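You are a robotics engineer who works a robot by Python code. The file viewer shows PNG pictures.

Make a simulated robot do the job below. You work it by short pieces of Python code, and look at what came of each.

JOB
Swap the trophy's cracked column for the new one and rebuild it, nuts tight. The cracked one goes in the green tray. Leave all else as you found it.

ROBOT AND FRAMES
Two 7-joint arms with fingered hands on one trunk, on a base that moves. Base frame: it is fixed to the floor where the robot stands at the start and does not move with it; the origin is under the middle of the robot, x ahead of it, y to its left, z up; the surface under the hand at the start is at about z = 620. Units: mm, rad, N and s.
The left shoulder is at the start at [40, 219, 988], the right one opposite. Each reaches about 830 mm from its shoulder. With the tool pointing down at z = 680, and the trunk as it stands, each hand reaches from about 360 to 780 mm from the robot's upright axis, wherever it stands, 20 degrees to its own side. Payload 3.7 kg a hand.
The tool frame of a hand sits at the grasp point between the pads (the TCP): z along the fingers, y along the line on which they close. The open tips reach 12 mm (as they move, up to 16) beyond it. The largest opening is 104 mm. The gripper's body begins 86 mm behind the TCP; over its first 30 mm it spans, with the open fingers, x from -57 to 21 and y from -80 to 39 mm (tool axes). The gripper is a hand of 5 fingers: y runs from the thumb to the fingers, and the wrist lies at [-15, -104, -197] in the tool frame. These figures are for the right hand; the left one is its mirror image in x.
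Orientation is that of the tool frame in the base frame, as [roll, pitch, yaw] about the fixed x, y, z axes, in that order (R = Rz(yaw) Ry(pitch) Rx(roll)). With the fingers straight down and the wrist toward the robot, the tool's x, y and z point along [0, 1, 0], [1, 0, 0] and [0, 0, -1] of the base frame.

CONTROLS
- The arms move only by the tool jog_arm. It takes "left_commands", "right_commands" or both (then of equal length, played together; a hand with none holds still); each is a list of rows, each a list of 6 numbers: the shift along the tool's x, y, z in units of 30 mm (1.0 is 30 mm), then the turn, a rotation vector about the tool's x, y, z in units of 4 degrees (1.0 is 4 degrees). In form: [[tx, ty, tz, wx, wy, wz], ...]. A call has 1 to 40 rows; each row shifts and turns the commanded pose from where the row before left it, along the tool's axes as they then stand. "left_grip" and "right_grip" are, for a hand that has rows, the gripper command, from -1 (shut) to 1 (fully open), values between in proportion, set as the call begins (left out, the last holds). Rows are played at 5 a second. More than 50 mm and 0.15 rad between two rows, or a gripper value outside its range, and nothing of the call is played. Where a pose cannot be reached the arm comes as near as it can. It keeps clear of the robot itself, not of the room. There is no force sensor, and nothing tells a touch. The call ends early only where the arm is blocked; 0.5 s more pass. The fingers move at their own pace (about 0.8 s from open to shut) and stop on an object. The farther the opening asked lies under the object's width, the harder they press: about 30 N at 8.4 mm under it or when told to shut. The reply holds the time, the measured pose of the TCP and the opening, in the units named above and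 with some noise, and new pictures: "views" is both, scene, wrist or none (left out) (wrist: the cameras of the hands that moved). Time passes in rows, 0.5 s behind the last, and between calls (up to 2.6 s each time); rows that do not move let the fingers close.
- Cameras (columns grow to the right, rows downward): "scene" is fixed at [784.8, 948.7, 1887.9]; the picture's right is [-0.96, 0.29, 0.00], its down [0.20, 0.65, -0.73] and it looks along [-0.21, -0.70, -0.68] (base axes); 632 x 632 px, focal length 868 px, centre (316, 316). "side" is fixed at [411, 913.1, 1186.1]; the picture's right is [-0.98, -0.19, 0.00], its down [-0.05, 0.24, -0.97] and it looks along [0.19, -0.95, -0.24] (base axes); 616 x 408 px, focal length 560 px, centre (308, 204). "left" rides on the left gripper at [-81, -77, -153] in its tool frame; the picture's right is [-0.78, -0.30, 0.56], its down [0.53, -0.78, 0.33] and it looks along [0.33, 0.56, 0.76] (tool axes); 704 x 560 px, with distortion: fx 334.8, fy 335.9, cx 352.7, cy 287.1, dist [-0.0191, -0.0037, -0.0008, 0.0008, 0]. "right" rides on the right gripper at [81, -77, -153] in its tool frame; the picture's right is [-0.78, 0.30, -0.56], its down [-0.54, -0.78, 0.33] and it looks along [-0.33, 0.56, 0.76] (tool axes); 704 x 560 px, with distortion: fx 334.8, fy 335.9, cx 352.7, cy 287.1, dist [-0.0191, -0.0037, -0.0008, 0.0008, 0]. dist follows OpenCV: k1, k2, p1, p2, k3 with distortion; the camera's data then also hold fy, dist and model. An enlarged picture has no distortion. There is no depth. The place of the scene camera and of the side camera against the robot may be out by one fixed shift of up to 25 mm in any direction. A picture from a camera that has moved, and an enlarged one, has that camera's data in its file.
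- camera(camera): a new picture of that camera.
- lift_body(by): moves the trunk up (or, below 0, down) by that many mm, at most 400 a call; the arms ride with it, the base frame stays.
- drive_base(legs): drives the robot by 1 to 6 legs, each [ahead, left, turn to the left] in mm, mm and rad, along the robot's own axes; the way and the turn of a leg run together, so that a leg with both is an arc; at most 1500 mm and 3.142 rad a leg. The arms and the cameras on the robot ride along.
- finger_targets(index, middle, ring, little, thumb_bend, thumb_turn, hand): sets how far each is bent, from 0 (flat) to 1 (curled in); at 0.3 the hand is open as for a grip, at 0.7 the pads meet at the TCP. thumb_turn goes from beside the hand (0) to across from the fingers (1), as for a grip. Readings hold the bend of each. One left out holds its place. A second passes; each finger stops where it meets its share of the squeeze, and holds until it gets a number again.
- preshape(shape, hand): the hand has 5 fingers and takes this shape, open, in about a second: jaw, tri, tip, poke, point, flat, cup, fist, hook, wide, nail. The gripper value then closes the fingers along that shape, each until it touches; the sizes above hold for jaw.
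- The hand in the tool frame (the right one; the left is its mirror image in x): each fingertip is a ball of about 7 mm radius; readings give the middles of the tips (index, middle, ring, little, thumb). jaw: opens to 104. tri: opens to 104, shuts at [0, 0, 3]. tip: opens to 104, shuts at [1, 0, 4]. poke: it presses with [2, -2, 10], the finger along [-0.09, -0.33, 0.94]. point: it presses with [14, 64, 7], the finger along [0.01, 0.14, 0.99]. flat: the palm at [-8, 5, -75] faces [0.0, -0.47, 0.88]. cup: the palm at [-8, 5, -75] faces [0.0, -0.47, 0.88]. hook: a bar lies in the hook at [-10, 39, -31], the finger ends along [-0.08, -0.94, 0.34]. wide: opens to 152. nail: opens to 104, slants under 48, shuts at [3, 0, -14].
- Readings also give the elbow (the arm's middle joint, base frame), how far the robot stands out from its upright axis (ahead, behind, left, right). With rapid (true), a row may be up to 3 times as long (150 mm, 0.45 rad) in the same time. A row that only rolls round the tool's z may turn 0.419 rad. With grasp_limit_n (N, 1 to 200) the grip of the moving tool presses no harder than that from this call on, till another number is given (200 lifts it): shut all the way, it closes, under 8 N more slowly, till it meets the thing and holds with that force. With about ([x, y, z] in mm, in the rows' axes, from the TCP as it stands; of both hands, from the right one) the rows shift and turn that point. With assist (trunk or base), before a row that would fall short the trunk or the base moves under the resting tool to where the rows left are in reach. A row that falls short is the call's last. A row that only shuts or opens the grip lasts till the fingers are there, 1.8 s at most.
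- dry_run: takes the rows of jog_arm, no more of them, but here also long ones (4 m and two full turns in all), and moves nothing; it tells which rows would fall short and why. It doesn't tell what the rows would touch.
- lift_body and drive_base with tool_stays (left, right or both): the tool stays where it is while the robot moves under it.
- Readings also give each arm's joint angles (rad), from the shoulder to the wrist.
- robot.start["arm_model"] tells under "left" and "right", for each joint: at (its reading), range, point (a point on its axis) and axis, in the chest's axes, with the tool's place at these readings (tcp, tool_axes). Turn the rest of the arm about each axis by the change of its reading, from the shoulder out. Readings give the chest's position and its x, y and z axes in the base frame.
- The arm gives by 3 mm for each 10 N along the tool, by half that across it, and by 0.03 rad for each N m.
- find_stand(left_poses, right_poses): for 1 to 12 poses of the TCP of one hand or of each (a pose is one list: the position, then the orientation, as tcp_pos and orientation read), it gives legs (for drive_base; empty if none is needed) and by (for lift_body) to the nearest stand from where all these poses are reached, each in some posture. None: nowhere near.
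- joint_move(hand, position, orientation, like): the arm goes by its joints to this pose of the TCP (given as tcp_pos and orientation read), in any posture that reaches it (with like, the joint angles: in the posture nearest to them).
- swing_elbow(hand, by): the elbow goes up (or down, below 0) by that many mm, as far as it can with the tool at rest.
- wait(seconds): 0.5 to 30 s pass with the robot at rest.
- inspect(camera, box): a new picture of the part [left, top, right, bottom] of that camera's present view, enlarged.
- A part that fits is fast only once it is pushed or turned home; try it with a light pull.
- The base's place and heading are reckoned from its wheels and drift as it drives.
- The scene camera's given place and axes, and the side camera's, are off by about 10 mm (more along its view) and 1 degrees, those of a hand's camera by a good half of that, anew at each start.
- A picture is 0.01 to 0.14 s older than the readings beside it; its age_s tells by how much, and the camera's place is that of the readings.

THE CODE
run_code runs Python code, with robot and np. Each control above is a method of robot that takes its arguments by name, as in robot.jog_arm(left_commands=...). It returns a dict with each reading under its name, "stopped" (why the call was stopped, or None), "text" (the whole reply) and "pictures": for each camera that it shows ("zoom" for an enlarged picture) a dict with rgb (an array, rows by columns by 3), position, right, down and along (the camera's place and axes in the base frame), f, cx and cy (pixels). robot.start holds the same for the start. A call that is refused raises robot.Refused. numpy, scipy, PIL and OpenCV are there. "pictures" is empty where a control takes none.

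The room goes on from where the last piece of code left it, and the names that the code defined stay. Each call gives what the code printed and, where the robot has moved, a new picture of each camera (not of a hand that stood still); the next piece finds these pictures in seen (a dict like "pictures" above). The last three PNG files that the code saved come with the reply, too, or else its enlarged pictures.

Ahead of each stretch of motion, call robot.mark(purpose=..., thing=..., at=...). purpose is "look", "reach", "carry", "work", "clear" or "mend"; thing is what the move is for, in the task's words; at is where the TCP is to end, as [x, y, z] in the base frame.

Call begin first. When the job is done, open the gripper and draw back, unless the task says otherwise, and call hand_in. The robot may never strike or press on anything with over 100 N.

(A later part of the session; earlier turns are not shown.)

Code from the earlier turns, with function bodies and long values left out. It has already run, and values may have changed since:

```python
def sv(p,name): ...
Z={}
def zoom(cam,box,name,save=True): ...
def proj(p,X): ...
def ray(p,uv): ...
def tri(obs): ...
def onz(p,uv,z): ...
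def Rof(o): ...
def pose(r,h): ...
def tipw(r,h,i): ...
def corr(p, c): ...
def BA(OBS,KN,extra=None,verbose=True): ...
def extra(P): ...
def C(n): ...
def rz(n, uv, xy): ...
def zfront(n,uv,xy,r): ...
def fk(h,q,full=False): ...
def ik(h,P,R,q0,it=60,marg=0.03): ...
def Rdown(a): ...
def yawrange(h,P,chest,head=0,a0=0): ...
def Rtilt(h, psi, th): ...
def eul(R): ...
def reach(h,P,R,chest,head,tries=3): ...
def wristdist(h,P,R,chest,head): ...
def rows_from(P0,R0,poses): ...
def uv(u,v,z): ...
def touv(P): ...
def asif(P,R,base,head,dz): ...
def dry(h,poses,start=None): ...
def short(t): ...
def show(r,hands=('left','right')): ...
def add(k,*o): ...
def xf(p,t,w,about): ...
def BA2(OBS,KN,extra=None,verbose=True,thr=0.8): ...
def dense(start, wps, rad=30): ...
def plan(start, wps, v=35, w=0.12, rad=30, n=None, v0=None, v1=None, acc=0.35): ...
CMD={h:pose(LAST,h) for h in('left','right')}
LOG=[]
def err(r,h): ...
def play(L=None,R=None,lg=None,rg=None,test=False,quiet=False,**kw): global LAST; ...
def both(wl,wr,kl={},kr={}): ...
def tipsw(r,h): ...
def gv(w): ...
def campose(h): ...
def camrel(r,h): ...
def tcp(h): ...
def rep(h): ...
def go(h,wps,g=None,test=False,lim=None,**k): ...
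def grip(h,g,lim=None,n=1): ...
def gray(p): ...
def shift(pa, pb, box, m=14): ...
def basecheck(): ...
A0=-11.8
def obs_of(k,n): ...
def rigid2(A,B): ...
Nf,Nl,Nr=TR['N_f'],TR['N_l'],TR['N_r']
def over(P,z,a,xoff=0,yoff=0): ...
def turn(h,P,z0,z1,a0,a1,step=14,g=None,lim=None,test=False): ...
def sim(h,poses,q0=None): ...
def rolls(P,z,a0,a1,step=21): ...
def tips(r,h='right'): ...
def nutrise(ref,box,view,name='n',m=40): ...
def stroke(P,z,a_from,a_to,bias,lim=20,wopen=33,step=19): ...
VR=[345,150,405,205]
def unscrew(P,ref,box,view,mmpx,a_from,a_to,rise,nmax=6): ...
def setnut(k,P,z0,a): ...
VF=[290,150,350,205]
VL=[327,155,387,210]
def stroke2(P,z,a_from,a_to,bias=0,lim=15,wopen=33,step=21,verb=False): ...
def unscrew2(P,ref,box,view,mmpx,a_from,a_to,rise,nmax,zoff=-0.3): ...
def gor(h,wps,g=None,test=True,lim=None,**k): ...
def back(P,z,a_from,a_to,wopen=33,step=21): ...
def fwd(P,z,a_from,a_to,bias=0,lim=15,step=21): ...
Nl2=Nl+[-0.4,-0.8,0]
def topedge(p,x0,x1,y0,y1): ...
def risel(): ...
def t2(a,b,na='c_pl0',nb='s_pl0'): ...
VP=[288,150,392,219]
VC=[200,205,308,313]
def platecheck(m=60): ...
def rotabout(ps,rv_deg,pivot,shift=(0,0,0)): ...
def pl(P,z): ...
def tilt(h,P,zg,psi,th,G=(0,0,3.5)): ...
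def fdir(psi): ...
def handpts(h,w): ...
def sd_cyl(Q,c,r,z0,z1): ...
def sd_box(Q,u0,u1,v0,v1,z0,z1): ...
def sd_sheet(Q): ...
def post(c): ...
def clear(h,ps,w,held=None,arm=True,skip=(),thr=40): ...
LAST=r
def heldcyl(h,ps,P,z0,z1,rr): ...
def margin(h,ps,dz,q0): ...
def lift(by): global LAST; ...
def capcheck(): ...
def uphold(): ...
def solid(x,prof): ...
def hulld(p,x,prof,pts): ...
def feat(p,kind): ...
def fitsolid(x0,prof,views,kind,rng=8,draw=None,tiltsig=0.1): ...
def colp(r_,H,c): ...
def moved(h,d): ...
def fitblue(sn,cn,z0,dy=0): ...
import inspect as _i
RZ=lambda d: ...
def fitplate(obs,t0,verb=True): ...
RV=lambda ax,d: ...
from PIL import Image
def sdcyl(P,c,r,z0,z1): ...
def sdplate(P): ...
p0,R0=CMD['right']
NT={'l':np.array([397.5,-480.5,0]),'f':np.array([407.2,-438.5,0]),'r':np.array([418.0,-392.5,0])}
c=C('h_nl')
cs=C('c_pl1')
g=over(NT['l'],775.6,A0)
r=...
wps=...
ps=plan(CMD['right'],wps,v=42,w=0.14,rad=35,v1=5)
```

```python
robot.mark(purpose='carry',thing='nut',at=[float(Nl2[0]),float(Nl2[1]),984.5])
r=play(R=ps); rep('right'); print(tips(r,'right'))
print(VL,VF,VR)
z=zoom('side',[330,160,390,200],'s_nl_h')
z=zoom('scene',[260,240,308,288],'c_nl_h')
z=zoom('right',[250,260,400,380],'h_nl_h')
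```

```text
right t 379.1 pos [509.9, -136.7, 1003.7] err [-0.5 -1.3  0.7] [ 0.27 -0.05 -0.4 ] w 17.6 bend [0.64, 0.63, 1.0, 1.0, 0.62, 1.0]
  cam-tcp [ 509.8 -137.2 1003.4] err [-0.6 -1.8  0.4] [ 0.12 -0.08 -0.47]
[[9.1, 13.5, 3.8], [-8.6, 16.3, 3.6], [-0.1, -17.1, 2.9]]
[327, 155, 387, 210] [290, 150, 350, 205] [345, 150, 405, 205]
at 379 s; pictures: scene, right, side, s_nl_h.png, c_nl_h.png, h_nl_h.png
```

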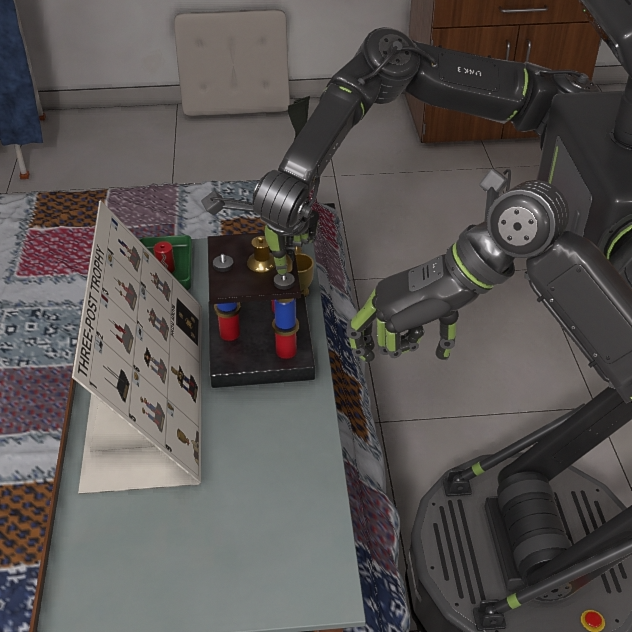

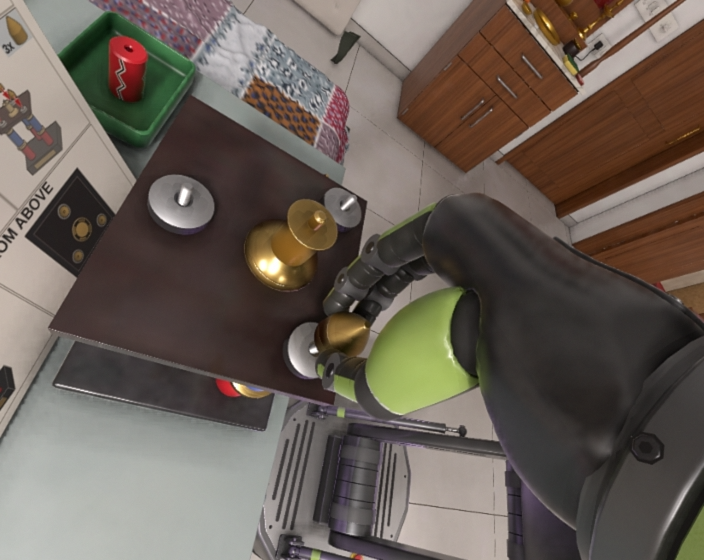

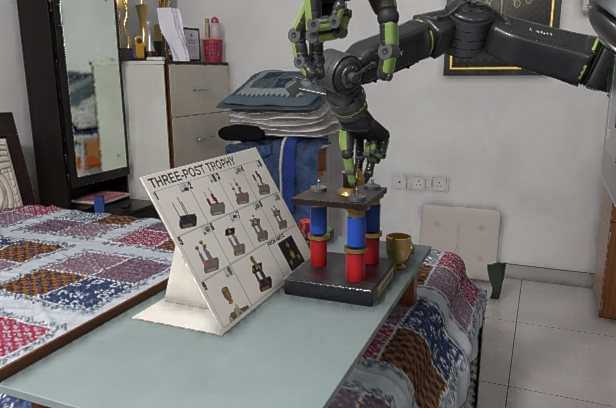

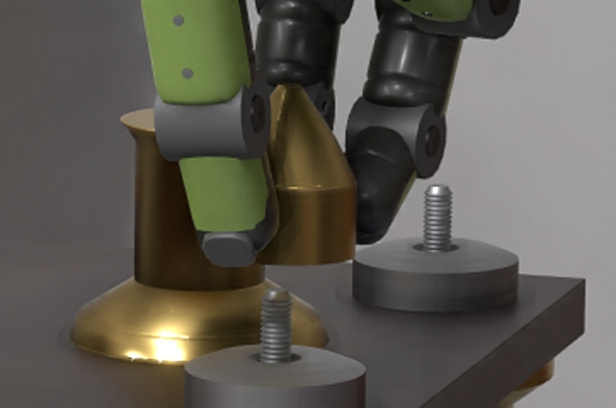

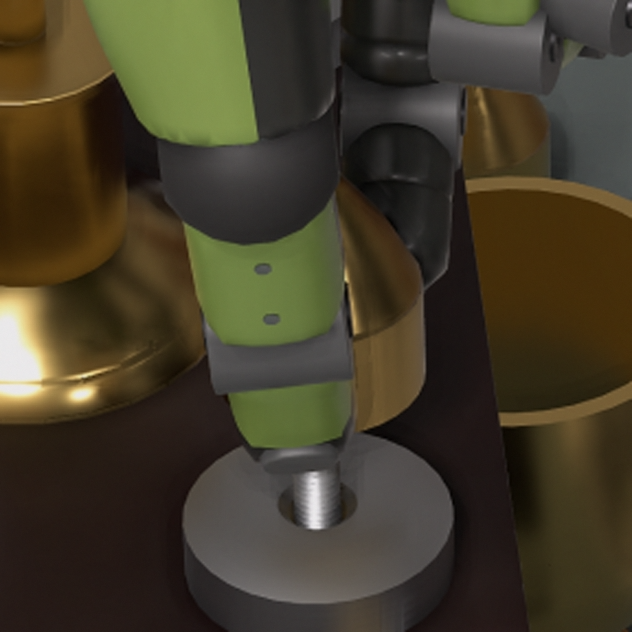

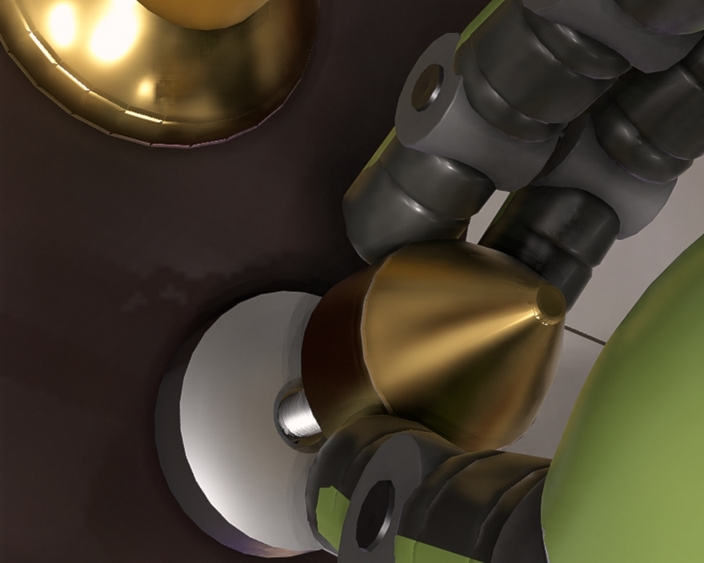

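```python
cs,ch,cc=C('s_nl_h'),C('h_nl_h'),C('c_nl_h')
tip,e=tri([(cs,(285,83)),(ch,(549,303))]); print('tip',np.round(tip,1),e)
sh,e=tri([(cs,(286,182)),(ch,(464,345))]); print('shoulder',np.round(sh,1),e)
rod,e=tri([(cs,(277,358)),(ch,(305,416))]); print('rod at washer',np.round(rod,1),e, 'known',Nl)
def overlay(n,circles,fn):
    im=np.ascontiguousarray(Z[n]['rgb']).copy(); c=C(n)
    import cv2
    for P,rr,col in circles:
        for t in np.linspace(0,2*np.pi,72,endpoint=False):
            q=np.array(proj(c,np.array(P)+rr*np.array([np.cos(t),np.sin(t),0]))).ravel()
            cv2.circle(im,(int(round(q[0])),int(round(q[1]))),1,col,-1)
    Image.fromarray(im).save(fn)
b=sh-np.array([0,0,14.])
for n in ('s_nl_h','h_nl_h','c_nl_h'):
    overlay(n,[(sh,13,(0,255,255)),(b,13,(255,0,255)),(tip,2,(0,255,0)),(np.array([Nl[0],Nl[1],969.7]),5,(255,0,0)),(np.array([Nl[0],Nl[1],984.4]),2,(255,0,0))],'ov_'+n+'.png')
```

```text
tip [ 509.4 -136.5 1023.6] [0.5904240468319291, 0.5904240468319215]
shoulder [ 508.6 -136.  1005.3] [0.966999774056706, 0.9669997740567597]
rod at washer [ 510.3 -133.8  971.6] [0.08245099626791513, 0.08245099626818789] known [ 510.80755555 -134.60128081 1003.66705212]
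at 379 s; pictures: ov_s_nl_h.png, ov_h_nl_h.png, ov_c_nl_h.png
```

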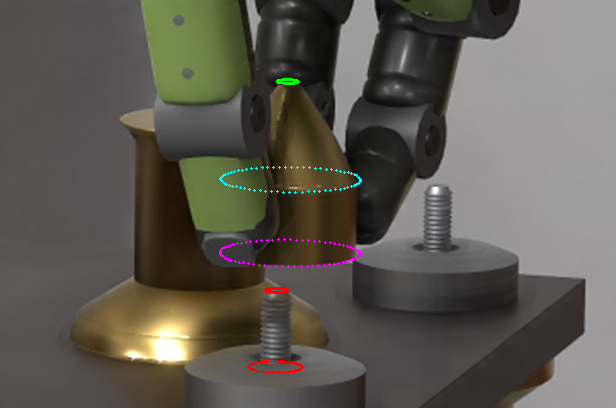

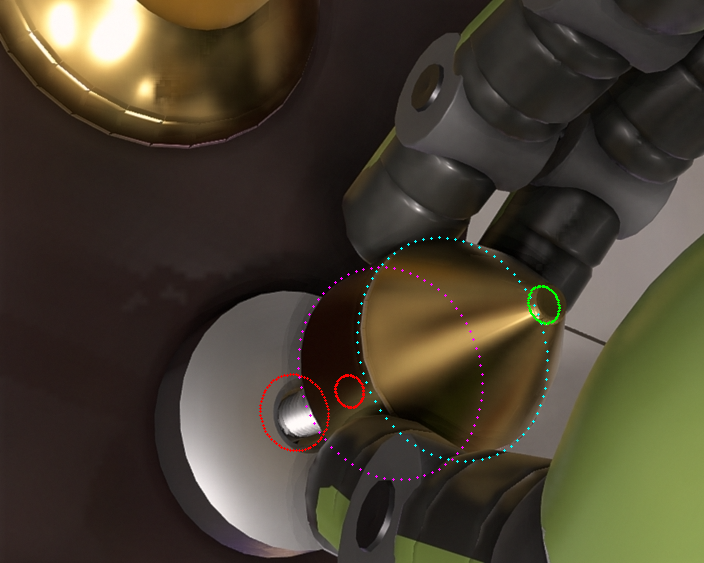

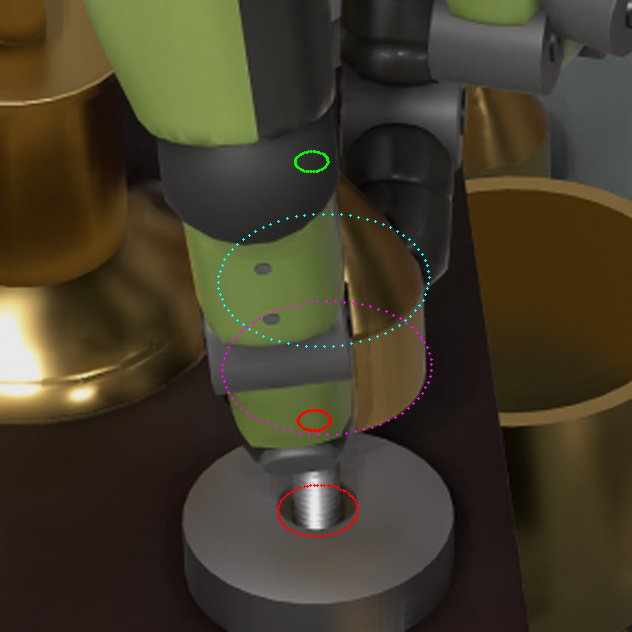

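```python
Q=Nl2+np.array([0.9,1.0,0])
ps=[over(Q,zz,-112) for zz in (1000,997,994,991)]
r=play(R=ps); rep('right'); print(tips(r,'right'))
z=zoom('side',[330,160,390,200],'s_nl_h2')
z=zoom('right',[250,260,400,380],'h_nl_h2')
```

```text
right t 380.3 pos [513.4, -134.1, 991.1] err [2.1 0.3 0.1] [ 0.16 -0.   -0.4 ] w 18.0 bend [0.65, 0.63, 1.0, 1.0, 0.62, 1.0]
  cam-tcp [ 512.6 -135.8  991.1] err [ 1.3 -1.4  0.1] [ 0.1  -0.13 -0.41]
[[8.5, 13.2, 4.2], [-8.6, 16.3, 3.6], [-0.1, -17.1, 2.9]]
at 380 s; pictures: scene, right, side, s_nl_h2.png, h_nl_h2.png
```

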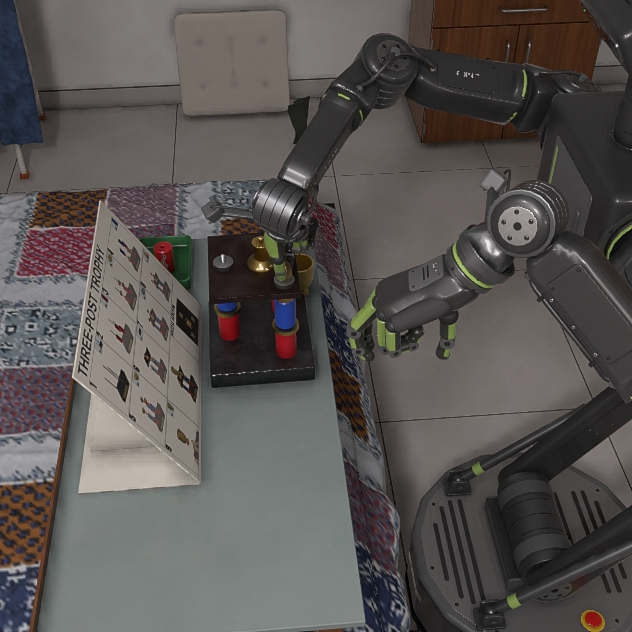

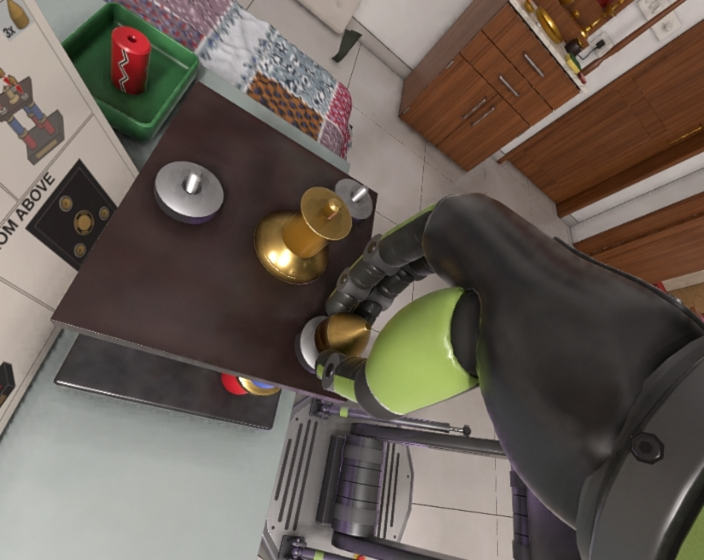

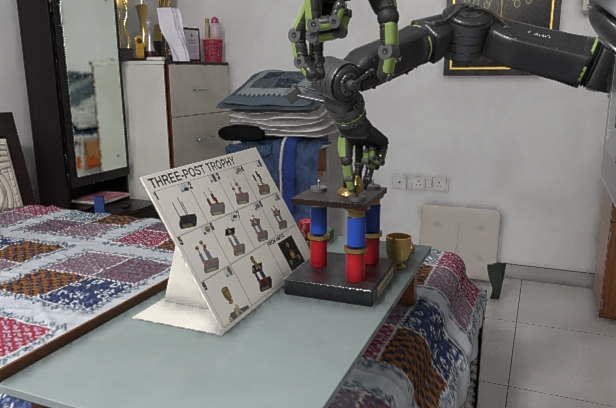

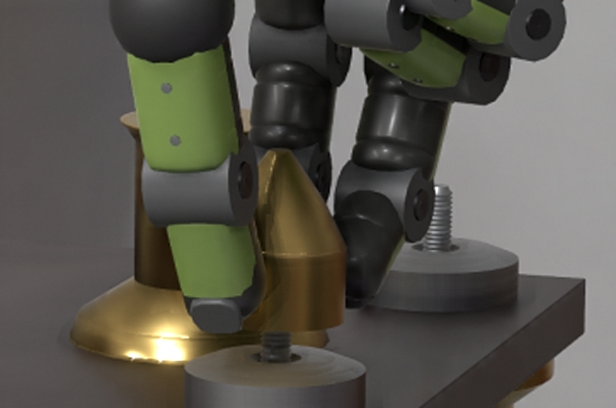

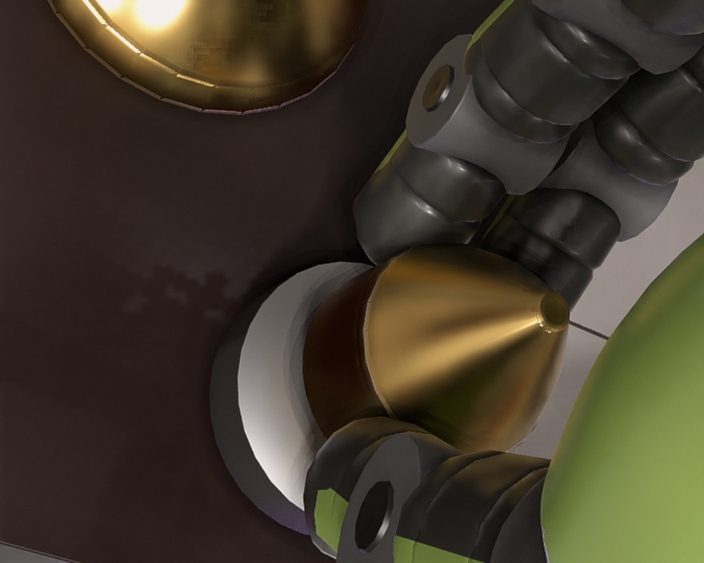

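```python
robot.mark(purpose='work',thing='nut',at=[float(Nl2[0]),float(Nl2[1]),984.0])
Q2=Nl2+np.array([0.2,0.4,0])
ps=[over(Q2,zz,-112) for zz in (988,985)]
aa=np.linspace(-112,-308,16)[1:]
ps+=[over(Nl2,985-0.7*(i+1)/15,a) for i,a in enumerate(aa)]
r=play(R=ps); rep('right'); print(tips(r,'right'))
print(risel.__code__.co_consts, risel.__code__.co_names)
print(risel())
z=zoom('side',[330,160,390,200],'s_nl_1')
```

```text
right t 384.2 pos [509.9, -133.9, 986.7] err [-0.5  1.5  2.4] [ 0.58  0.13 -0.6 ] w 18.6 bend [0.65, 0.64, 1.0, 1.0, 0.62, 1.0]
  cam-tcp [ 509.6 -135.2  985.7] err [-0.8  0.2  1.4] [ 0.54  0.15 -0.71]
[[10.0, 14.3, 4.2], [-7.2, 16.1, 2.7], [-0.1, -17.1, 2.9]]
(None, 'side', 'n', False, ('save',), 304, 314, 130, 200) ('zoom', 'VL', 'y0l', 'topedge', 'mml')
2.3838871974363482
at 384 s; pictures: scene, right, side, s_nl_1.png
```

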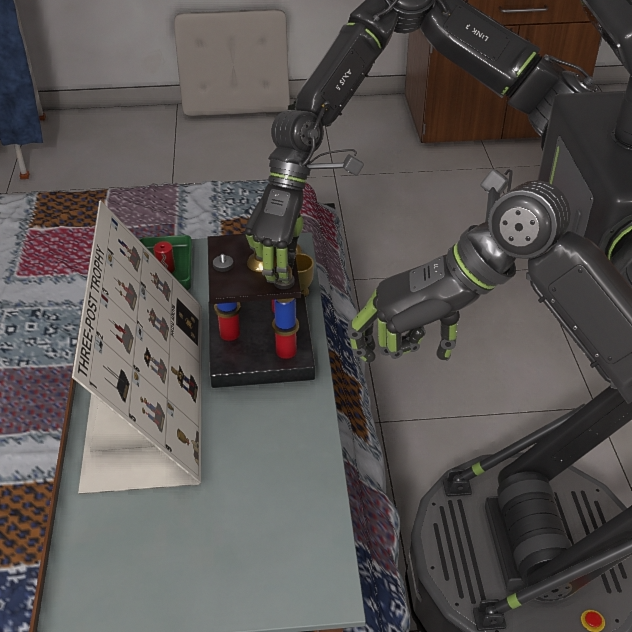

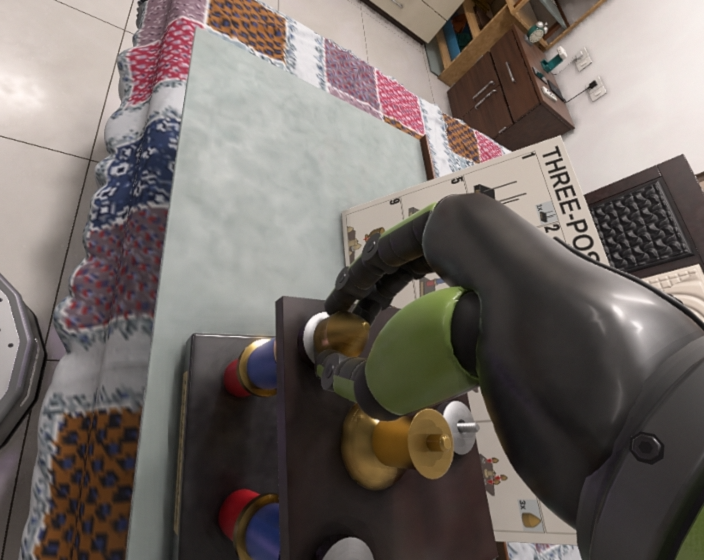

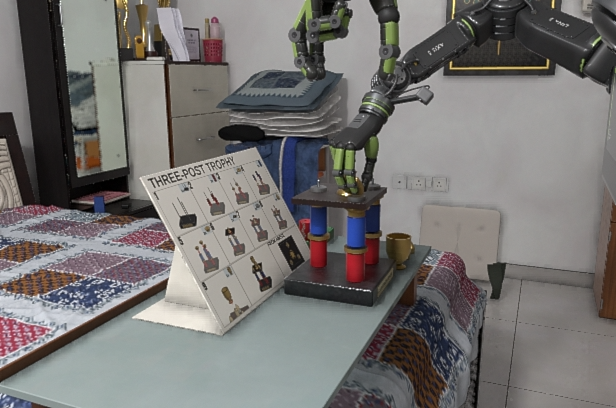

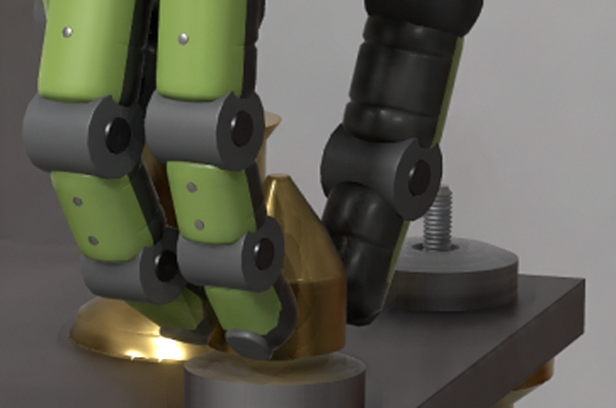

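```python
import dis
def tstroke(P,z,ahi,alo,lim=15,fs=13,bs=18,wopen=33,a_now=None,dz=0.5):
    a_now=alo if a_now is None else a_now
    n=int(np.ceil(abs(ahi-a_now)/bs))
    z0=CMD['right'][0][2]
    ps=[over(P,z0+(z-z0)*(i+1)/n,a) for i,a in enumerate(np.linspace(a_now,ahi,n+1)[1:])]
    r=play(R=ps,rg=gv(wopen),quiet=True)
    if r['stopped']: print('STOPPED',r['stopped']); return r
    n=int(np.ceil(abs(ahi-alo)/fs))
    ps=[CMD['right']]*2+[over(P,z-dz*(i+1)/n,a) for i,a in enumerate(np.linspace(ahi,alo,n+1)[1:])]
    r=play(R=ps,rg=-1,grasp_limit_n=lim)
    print('   ',tips(r,'right'))
    return r
print(LAST["right joints allow a turn about the tool's z of"], LAST['right_joint angles'])
rs=2.38
for k in range(2):
    r=tstroke(Nl2,980.7+rs,-112,-308)
    if r['stopped']: break
    rs=risel(); print('rise',round(rs,2))
    if not -0.5<rs<3: break
basecheck()
z=zoom('side',[330,160,390,200],'s_nl_2')
```

```text
[0.175, -5.76] [2.115, 0.522, -2.389, 1.663, -0.67, 0.466, 2.529]
right t 391.2 pos [510.6, -134.3, 984.1] err [0.2 1.1 1.5] [ 0.39 -0.02 -0.37] w 16.8 bend [0.64, 0.64, 1.0, 1.0, 0.62, 1.0]
    [[8.2, 14.9, 4.4], [-9.0, 15.0, 3.9], [0.9, -18.6, 3.1]]
rise 1.9
right t 398.4 pos [510.4, -134.3, 984.8] err [-0.   1.1  2.7] [ 0.26  0.09 -0.54] w 18.1 bend [0.64, 0.64, 1.0, 1.0, 0.63, 1.0]
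    [[8.9, 14.6, 4.3], [-9.1, 14.9, 4.3], [0.6, -16.7, 2.8]]
rise 1.39
  base shift px: side (-0.0, 0.0, 1.0) (-0.0, 0.0, 1.0) scene (-0.1, 0.2, 1.0) (-0.0, -0.0, 1.0)
at 398 s; pictures: scene, side, s_nl_2.png
```

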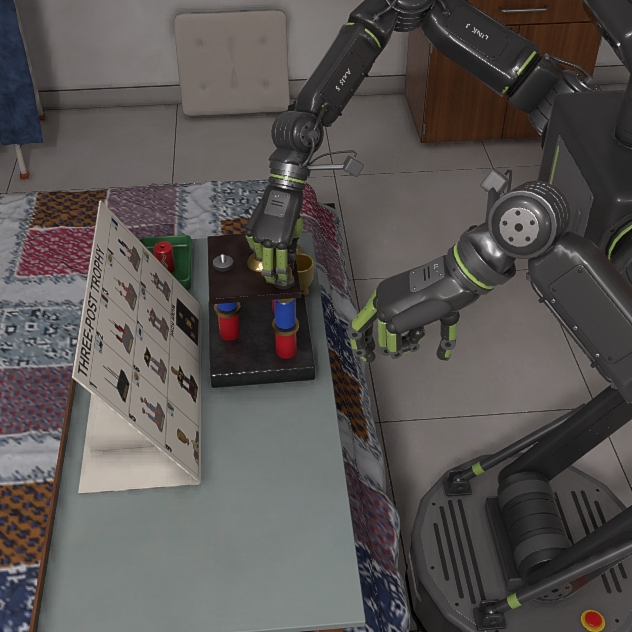

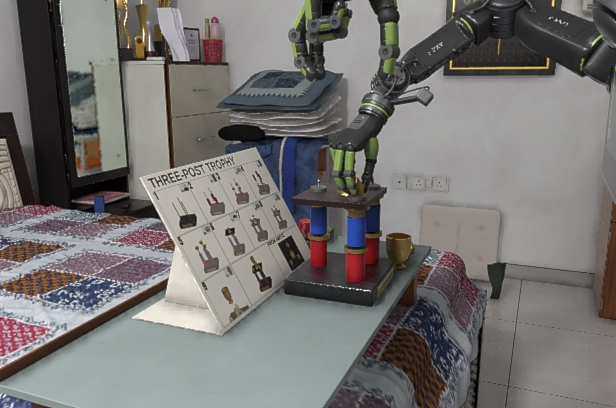

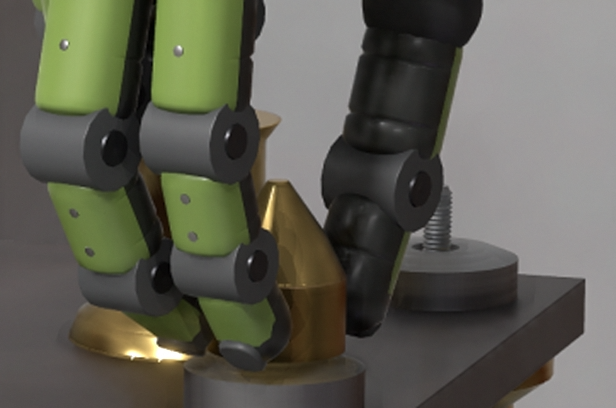

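```python
for k in range(2):
    r=tstroke(Nl2,980.5+rs,-112,-308)
    if r['stopped']: break
    rs=risel(); print('rise',round(rs,2))
    if not 0.45<rs<3: break
basecheck()
z=zoom('side',[330,160,390,200],'s_nl_3')
```

```text
right t 405.5 pos [511.1, -134.4, 984.2] err [0.7 1.  2.8] [ 0.53  0.24 -0.6 ] w 17.4 bend [0.64, 0.64, 1.0, 1.0, 0.62, 1.0]
    [[9.0, 14.8, 4.4], [-9.3, 15.2, 4.7], [0.9, -17.4, 3.0]]
rise 0.9
right t 413.0 pos [510.3, -133.7, 985.4] err [-0.1  1.7  4.5] [ 0.3   0.05 -0.59] w 16.8 bend [0.65, 0.64, 1.0, 1.0, 0.62, 1.0]
    [[9.1, 14.2, 3.8], [-8.9, 14.3, 3.5], [-0.3, -18.1, 2.5]]
rise 0.41
  base shift px: side (-0.1, 0.0, 1.0) (-0.1, 0.0, 1.0) scene (-0.2, 0.2, 1.0) (-0.1, -0.0, 1.0)
at 413 s; pictures: scene, side, s_nl_3.png
```

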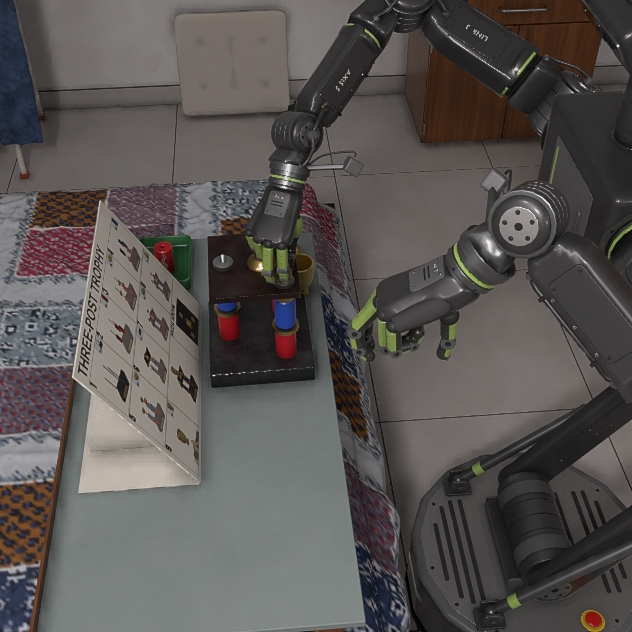

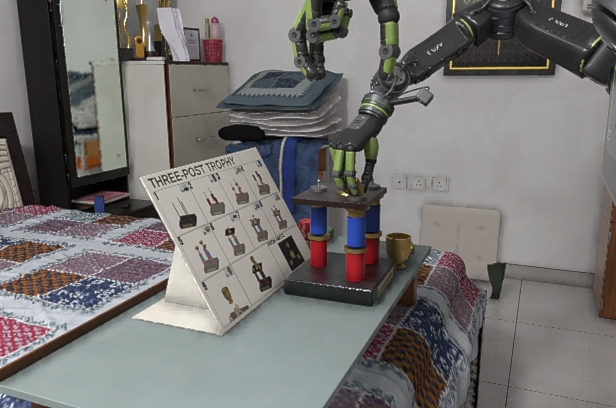

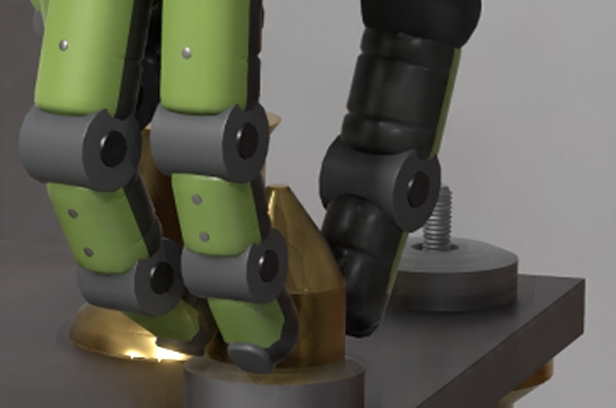

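```python
r=tstroke(Nl2,981.8,-112,-308,lim=28,dz=0.3)
print([round(risel(),2) for _ in range(3)])
rep('right'); rep('right')
basecheck()
z=zoom('side',[330,160,390,200],'s_nl_4')
z=zoom('right',[250,260,400,380],'h_nl_4')
```

```text
right t 420.2 pos [508.0, -132.5, 985.8] err [-2.4  2.9  4.3] [ 0.46  0.44 -0.42] w 14.4 bend [0.68, 0.64, 1.0, 1.0, 0.62, 1.0]
    [[10.0, 10.3, 2.6], [-10.6, 16.4, 3.1], [-0.5, -15.8, 2.7]]
[np.float64(1.77), np.float64(1.7), np.float64(1.8)]
  cam-tcp [ 507.4 -132.9  986.1] err [-3.1  2.5  4.6] [ 0.62  0.63 -0.49]
  cam-tcp [ 507.4 -132.9  986.1] err [-3.1  2.5  4.6] [ 0.62  0.63 -0.49]
  base shift px: side (-0.1, 0.0, 1.0) (-0.1, 0.0, 1.0) scene (-0.3, 0.2, 0.99) (-0.3, 0.0, 1.0)
at 420 s; pictures: scene, right, side, s_nl_4.png, h_nl_4.png
```

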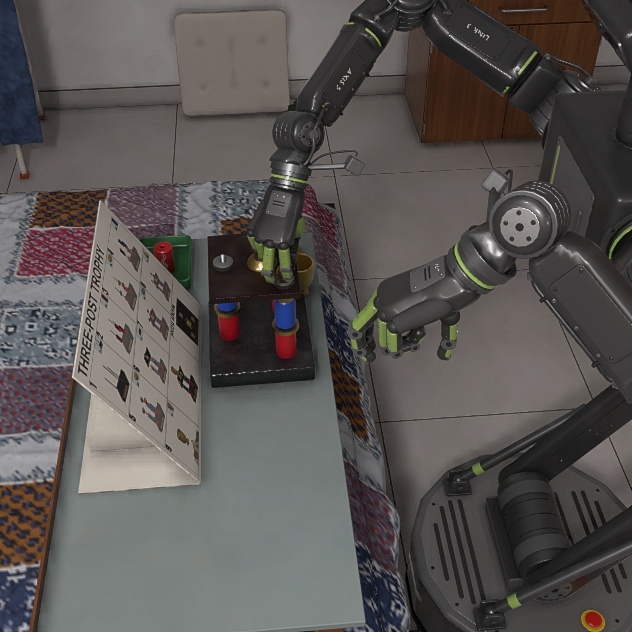

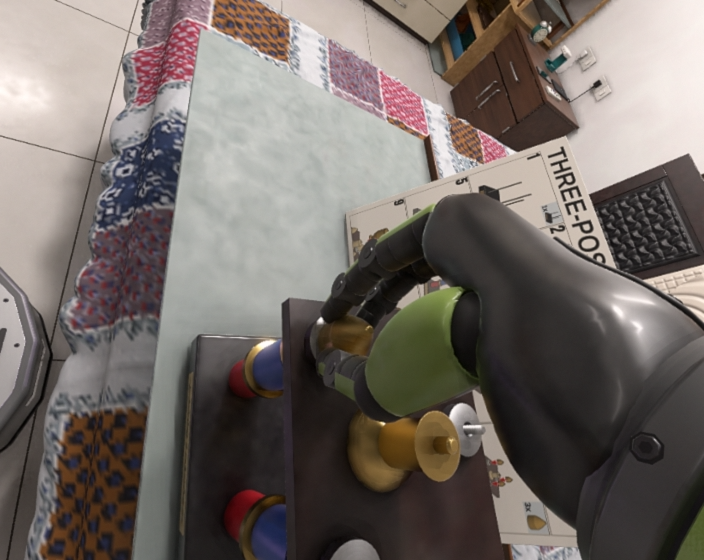

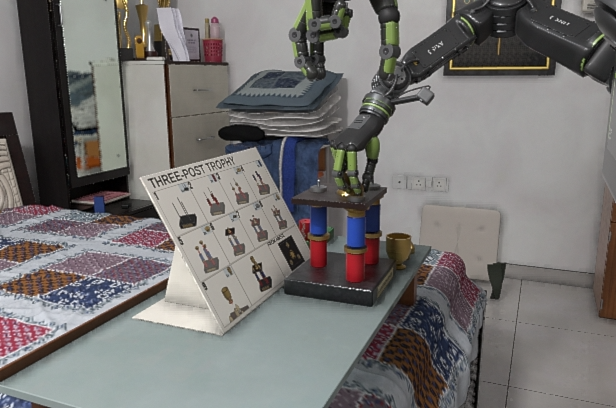

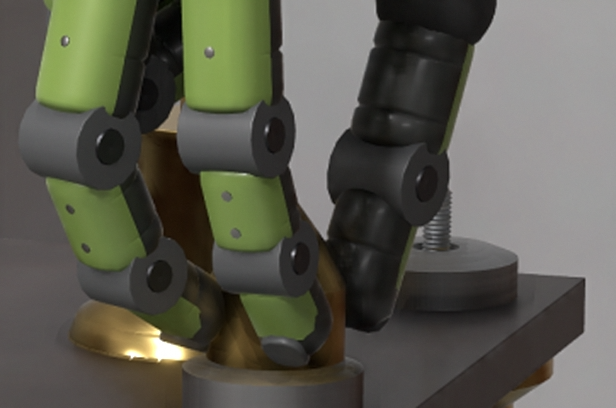

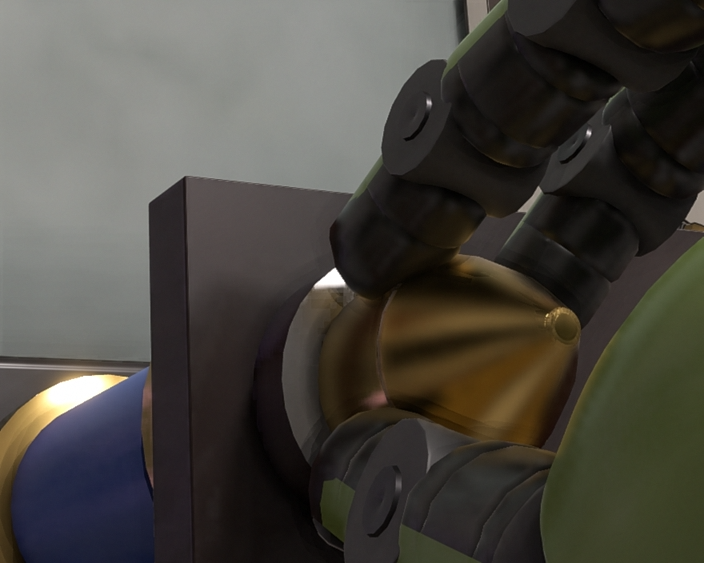

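```python
r=grip('right',gv(33))
print([round(float(risel()),2) for _ in range(5)])
basecheck()
z=zoom('side',VL,'l_new')
Image.fromarray(np.hstack([Z['l0']['rgb'],Z['l_new']['rgb']])).save('cmp_l.png')
z=zoom('right',[250,260,400,380],'h_nl_5')
```

```text
right t 422.0 pos [510.5, -135.0, 986.7] err [0.1 0.4 5.2] [ 0.21  0.12 -0.25] w 34.3 bend [0.57, 0.57, 0.95, 0.96, 0.57, 1.0]
  cam-tcp [ 511.3 -134.9  986.8] err [0.9 0.5 5.3] [ 0.17  0.16 -0.37]
  tips [[8.5, 23.4, 4.4], [-9.3, 23.5, 4.4], [0.7, -24.8, 2.8]]
[-0.11, -0.1, -0.1, -0.11, -0.1]
  base shift px: side (-0.1, 0.0, 1.0) (-0.1, 0.0, 1.0) scene (-0.4, 0.2, 0.99) (-0.4, 0.0, 1.0)
at 422 s; pictures: scene, right, side, l_new.png, cmp_l.png, h_nl_5.png
```

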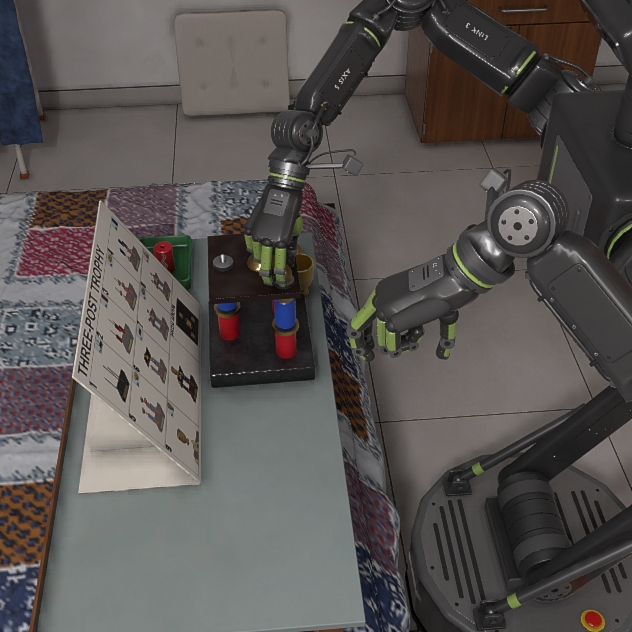

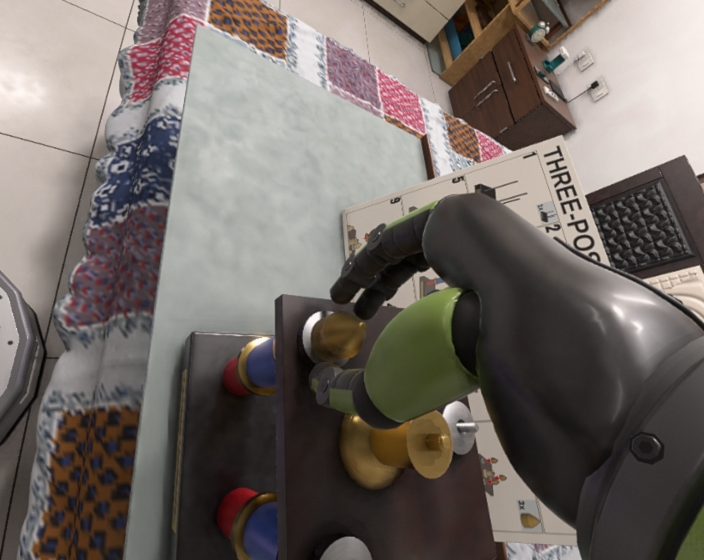

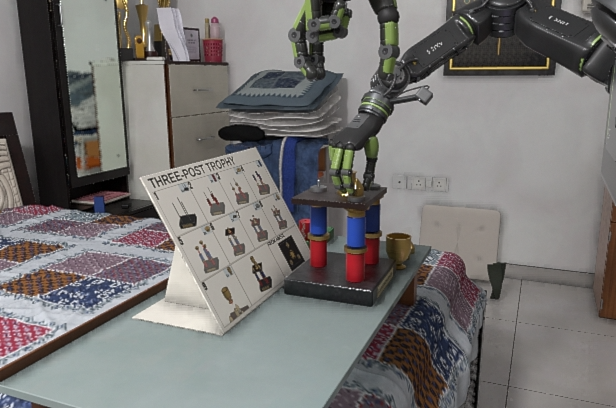

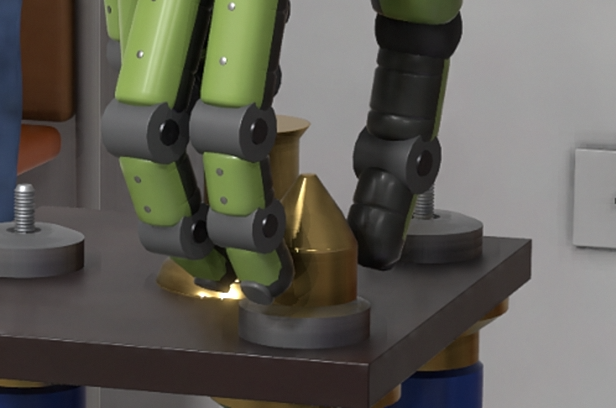

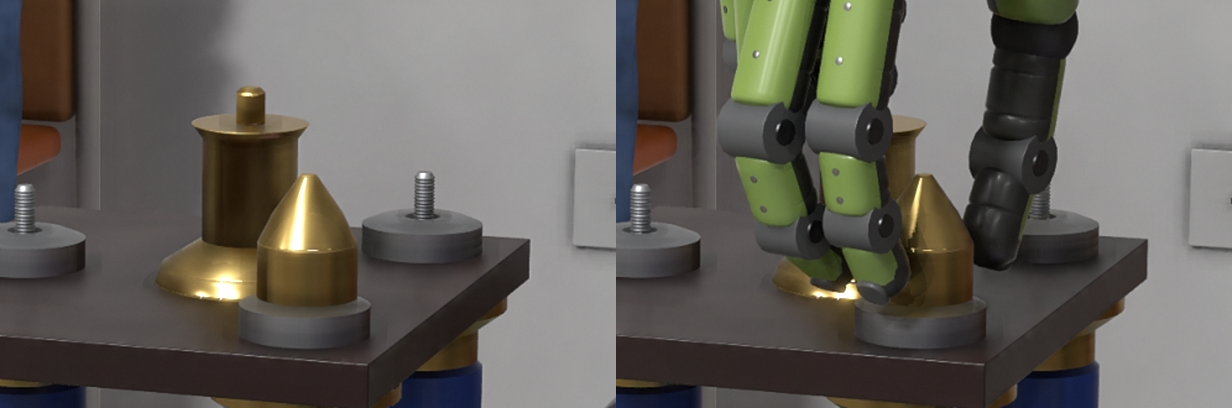

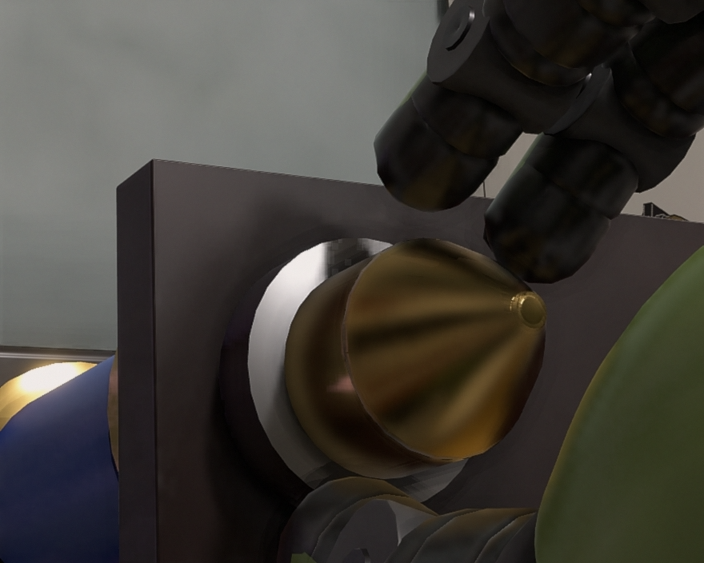

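```python
dis.dis(moved) if False else None
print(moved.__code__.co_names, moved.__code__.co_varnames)
print(LAST['chest position'])
for i in range(len(LOG)-14,len(LOG)):
    h,cm,r=LOG[i]; print(i,round(r['t'],1),np.round(cm[0],1),np.round(np.array(r['right_tcp_pos'])-cm[0],1),r['chest position'],r['right_grip_width'])
```

```text
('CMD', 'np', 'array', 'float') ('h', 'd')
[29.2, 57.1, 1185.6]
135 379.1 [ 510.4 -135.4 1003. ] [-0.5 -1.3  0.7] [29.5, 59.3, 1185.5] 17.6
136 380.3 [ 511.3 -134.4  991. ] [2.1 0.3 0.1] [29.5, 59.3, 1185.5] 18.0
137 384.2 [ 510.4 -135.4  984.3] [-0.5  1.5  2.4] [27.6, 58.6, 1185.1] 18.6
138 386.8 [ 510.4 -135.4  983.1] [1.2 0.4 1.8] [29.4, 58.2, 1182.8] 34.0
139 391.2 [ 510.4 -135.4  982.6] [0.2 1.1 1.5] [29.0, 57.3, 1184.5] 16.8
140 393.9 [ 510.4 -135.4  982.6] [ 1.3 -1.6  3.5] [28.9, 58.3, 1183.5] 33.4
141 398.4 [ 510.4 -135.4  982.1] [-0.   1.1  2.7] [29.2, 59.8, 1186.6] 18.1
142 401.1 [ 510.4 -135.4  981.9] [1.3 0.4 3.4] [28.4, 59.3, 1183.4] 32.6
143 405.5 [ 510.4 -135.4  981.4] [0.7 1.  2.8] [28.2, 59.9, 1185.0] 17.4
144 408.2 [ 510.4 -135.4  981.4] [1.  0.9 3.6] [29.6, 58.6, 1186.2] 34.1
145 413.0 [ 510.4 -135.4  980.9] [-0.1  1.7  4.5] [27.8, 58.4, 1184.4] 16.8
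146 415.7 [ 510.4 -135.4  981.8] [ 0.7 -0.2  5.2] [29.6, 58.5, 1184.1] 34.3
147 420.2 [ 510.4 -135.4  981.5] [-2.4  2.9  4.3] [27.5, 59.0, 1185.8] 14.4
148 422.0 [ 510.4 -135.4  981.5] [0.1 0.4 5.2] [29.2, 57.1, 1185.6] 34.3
at 422 s; pictures: none, as the robot has not moved
```

```python
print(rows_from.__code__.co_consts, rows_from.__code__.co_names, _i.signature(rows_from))
ps=[over(Nl2,981.5-0.03*(i+1),-308+13*(i+1)) for i in range(3)]
print(rows_from(CMD['right'],ps))
```

```text
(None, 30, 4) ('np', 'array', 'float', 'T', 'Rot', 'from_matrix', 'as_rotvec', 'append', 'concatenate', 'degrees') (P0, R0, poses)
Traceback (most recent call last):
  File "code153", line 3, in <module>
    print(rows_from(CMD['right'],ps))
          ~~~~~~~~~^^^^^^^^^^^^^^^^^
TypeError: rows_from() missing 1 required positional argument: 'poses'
at 422 s; pictures: none, as the robot has not moved
```

```python
moved('right',[0,0,3.9]); print(CMD['right'][0])
def tstroke(P,z,ahi,alo,lim=15,fs=13,bs=18,wopen=33,a_now=None,endopen=False):
    a_now=alo if a_now is None else a_now
    n=int(np.ceil(abs(ahi-a_now)/bs))
    z0=CMD['right'][0][2]
    if abs(z-z0)<0.45: z=z0
    aa=np.linspace(a_now,ahi,n+1)[1:]
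    ps=[over(P,z0 if i<1 else z,a) for i,a in enumerate(aa)]
    r=play(R=ps,rg=gv(wopen),quiet=True)
    if r['stopped']: print('STOPPED',r['stopped']); return r
    n=int(np.ceil(abs(ahi-alo)/fs))
    ps=[CMD['right']]*2+[over(P,z,a) for a in np.linspace(ahi,alo,n+1)[1:]]
    r=play(R=ps,rg=-1,grasp_limit_n=lim)
    print('   ',tips(r,'right'))
    return r
r=tstroke(Nl2,981.0,-228,-308,lim=28,fs=10,bs=14)
print([round(float(risel()),2) for _ in range(3)])
rep('right')
basecheck()
z=zoom('side',VL,'l_new')
z=zoom('right',[250,260,400,380],'h_nl_6')
```

```text
[ 510.40755555 -135.40128081  981.5       ]
right t 427.3 pos [509.5, -136.1, 985.3] err [-0.9 -0.7  4.3] [0.29 0.13 0.09] w 15.9 bend [0.65, 0.64, 1.0, 1.0, 0.63, 1.0]
    [[10.5, 14.5, 3.5], [-11.3, 14.7, 2.9], [-4.5, -14.5, 2.1]]
[-0.28, -0.27, -0.28]
  cam-tcp [ 511.2 -135.1  984.8] err [0.8 0.3 3.8] [ 0.32  0.2  -0.01]
  base shift px: side (-0.1, 0.0, 1.0) (-0.2, 0.0, 0.99) scene (-0.5, 0.3, 0.99) (-0.5, 0.0, 1.0)
at 427 s; pictures: scene, right, side, l_new.png, h_nl_6.png
```

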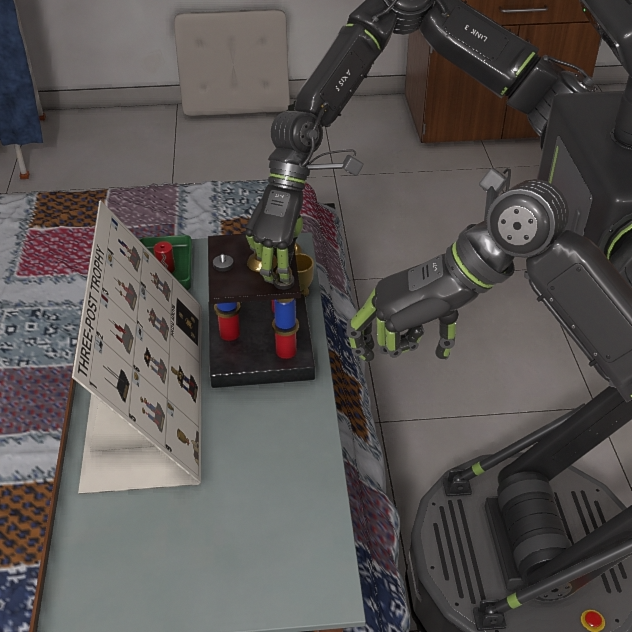

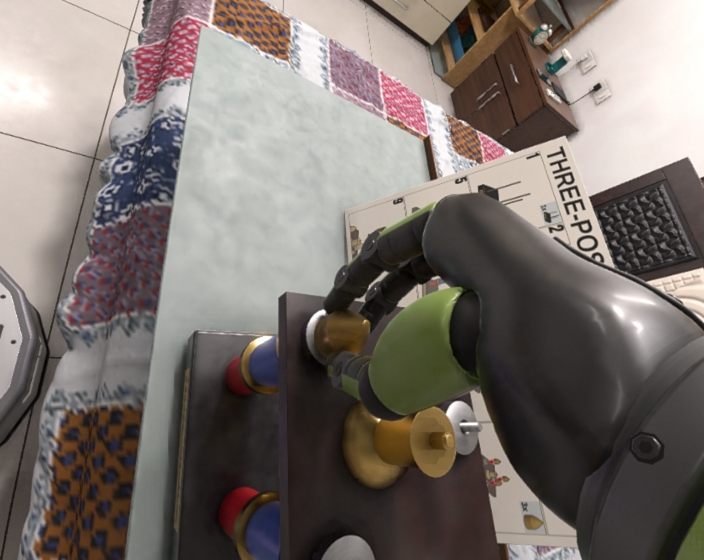

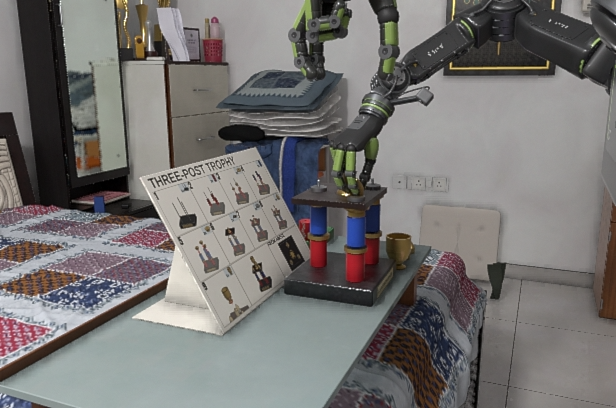

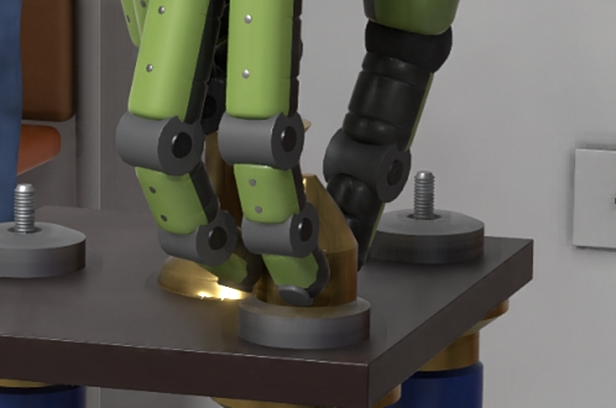

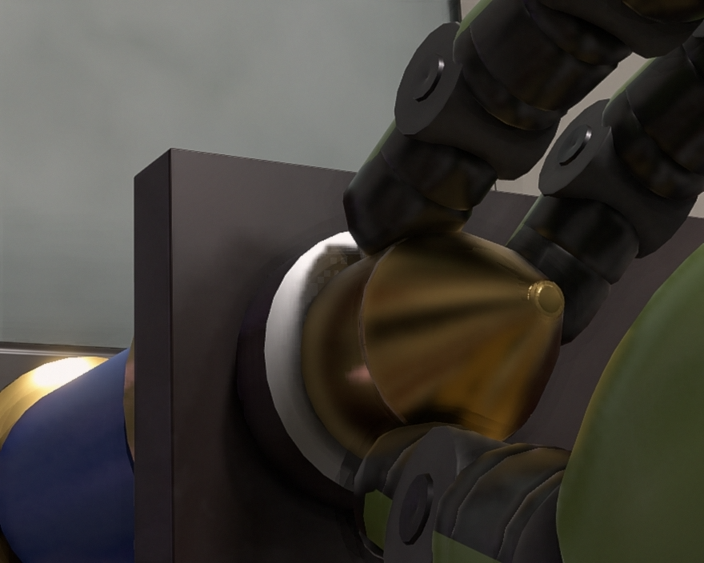

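```python
p,R=CMD['right']; CMD['right']=(p+np.array([0,0,3.5]),R)
robot.mark(purpose='clear',thing='nut',at=[float(Nl2[0]),float(Nl2[1]),1045.0])
r=grip('right',gv(36))
print([round(float(risel()),2) for _ in range(5)])
basecheck()
z=zoom('side',VL,'l_new')
Image.fromarray(np.hstack([Z['l0']['rgb'],Z['l_new']['rgb']])).save('cmp_l.png')
z=zoom('right',[250,260,400,380],'h_nl_7')
```

```text
right t 428.6 pos [511.4, -135.7, 985.7] err [ 1.  -0.3  1.2] [ 0.06  0.02 -0.14] w 35.2 bend [0.56, 0.56, 0.96, 0.97, 0.56, 1.0]
  cam-tcp [ 511.  -135.9  985.3] err [ 0.6 -0.5  0.8] [ 0.12  0.06 -0.23]
  tips [[8.3, 24.2, 3.9], [-9.2, 25.0, 4.2], [0.4, -26.2, 3.0]]
[-0.15, -0.15, -0.15, -0.15, -0.16]
  base shift px: side (-0.1, 0.0, 1.0) (-0.2, 0.0, 0.99) scene (-0.5, 0.0, 0.99) (-0.5, 0.2, 1.0)
at 429 s; pictures: scene, right, side, l_new.png, cmp_l.png, h_nl_7.png
```

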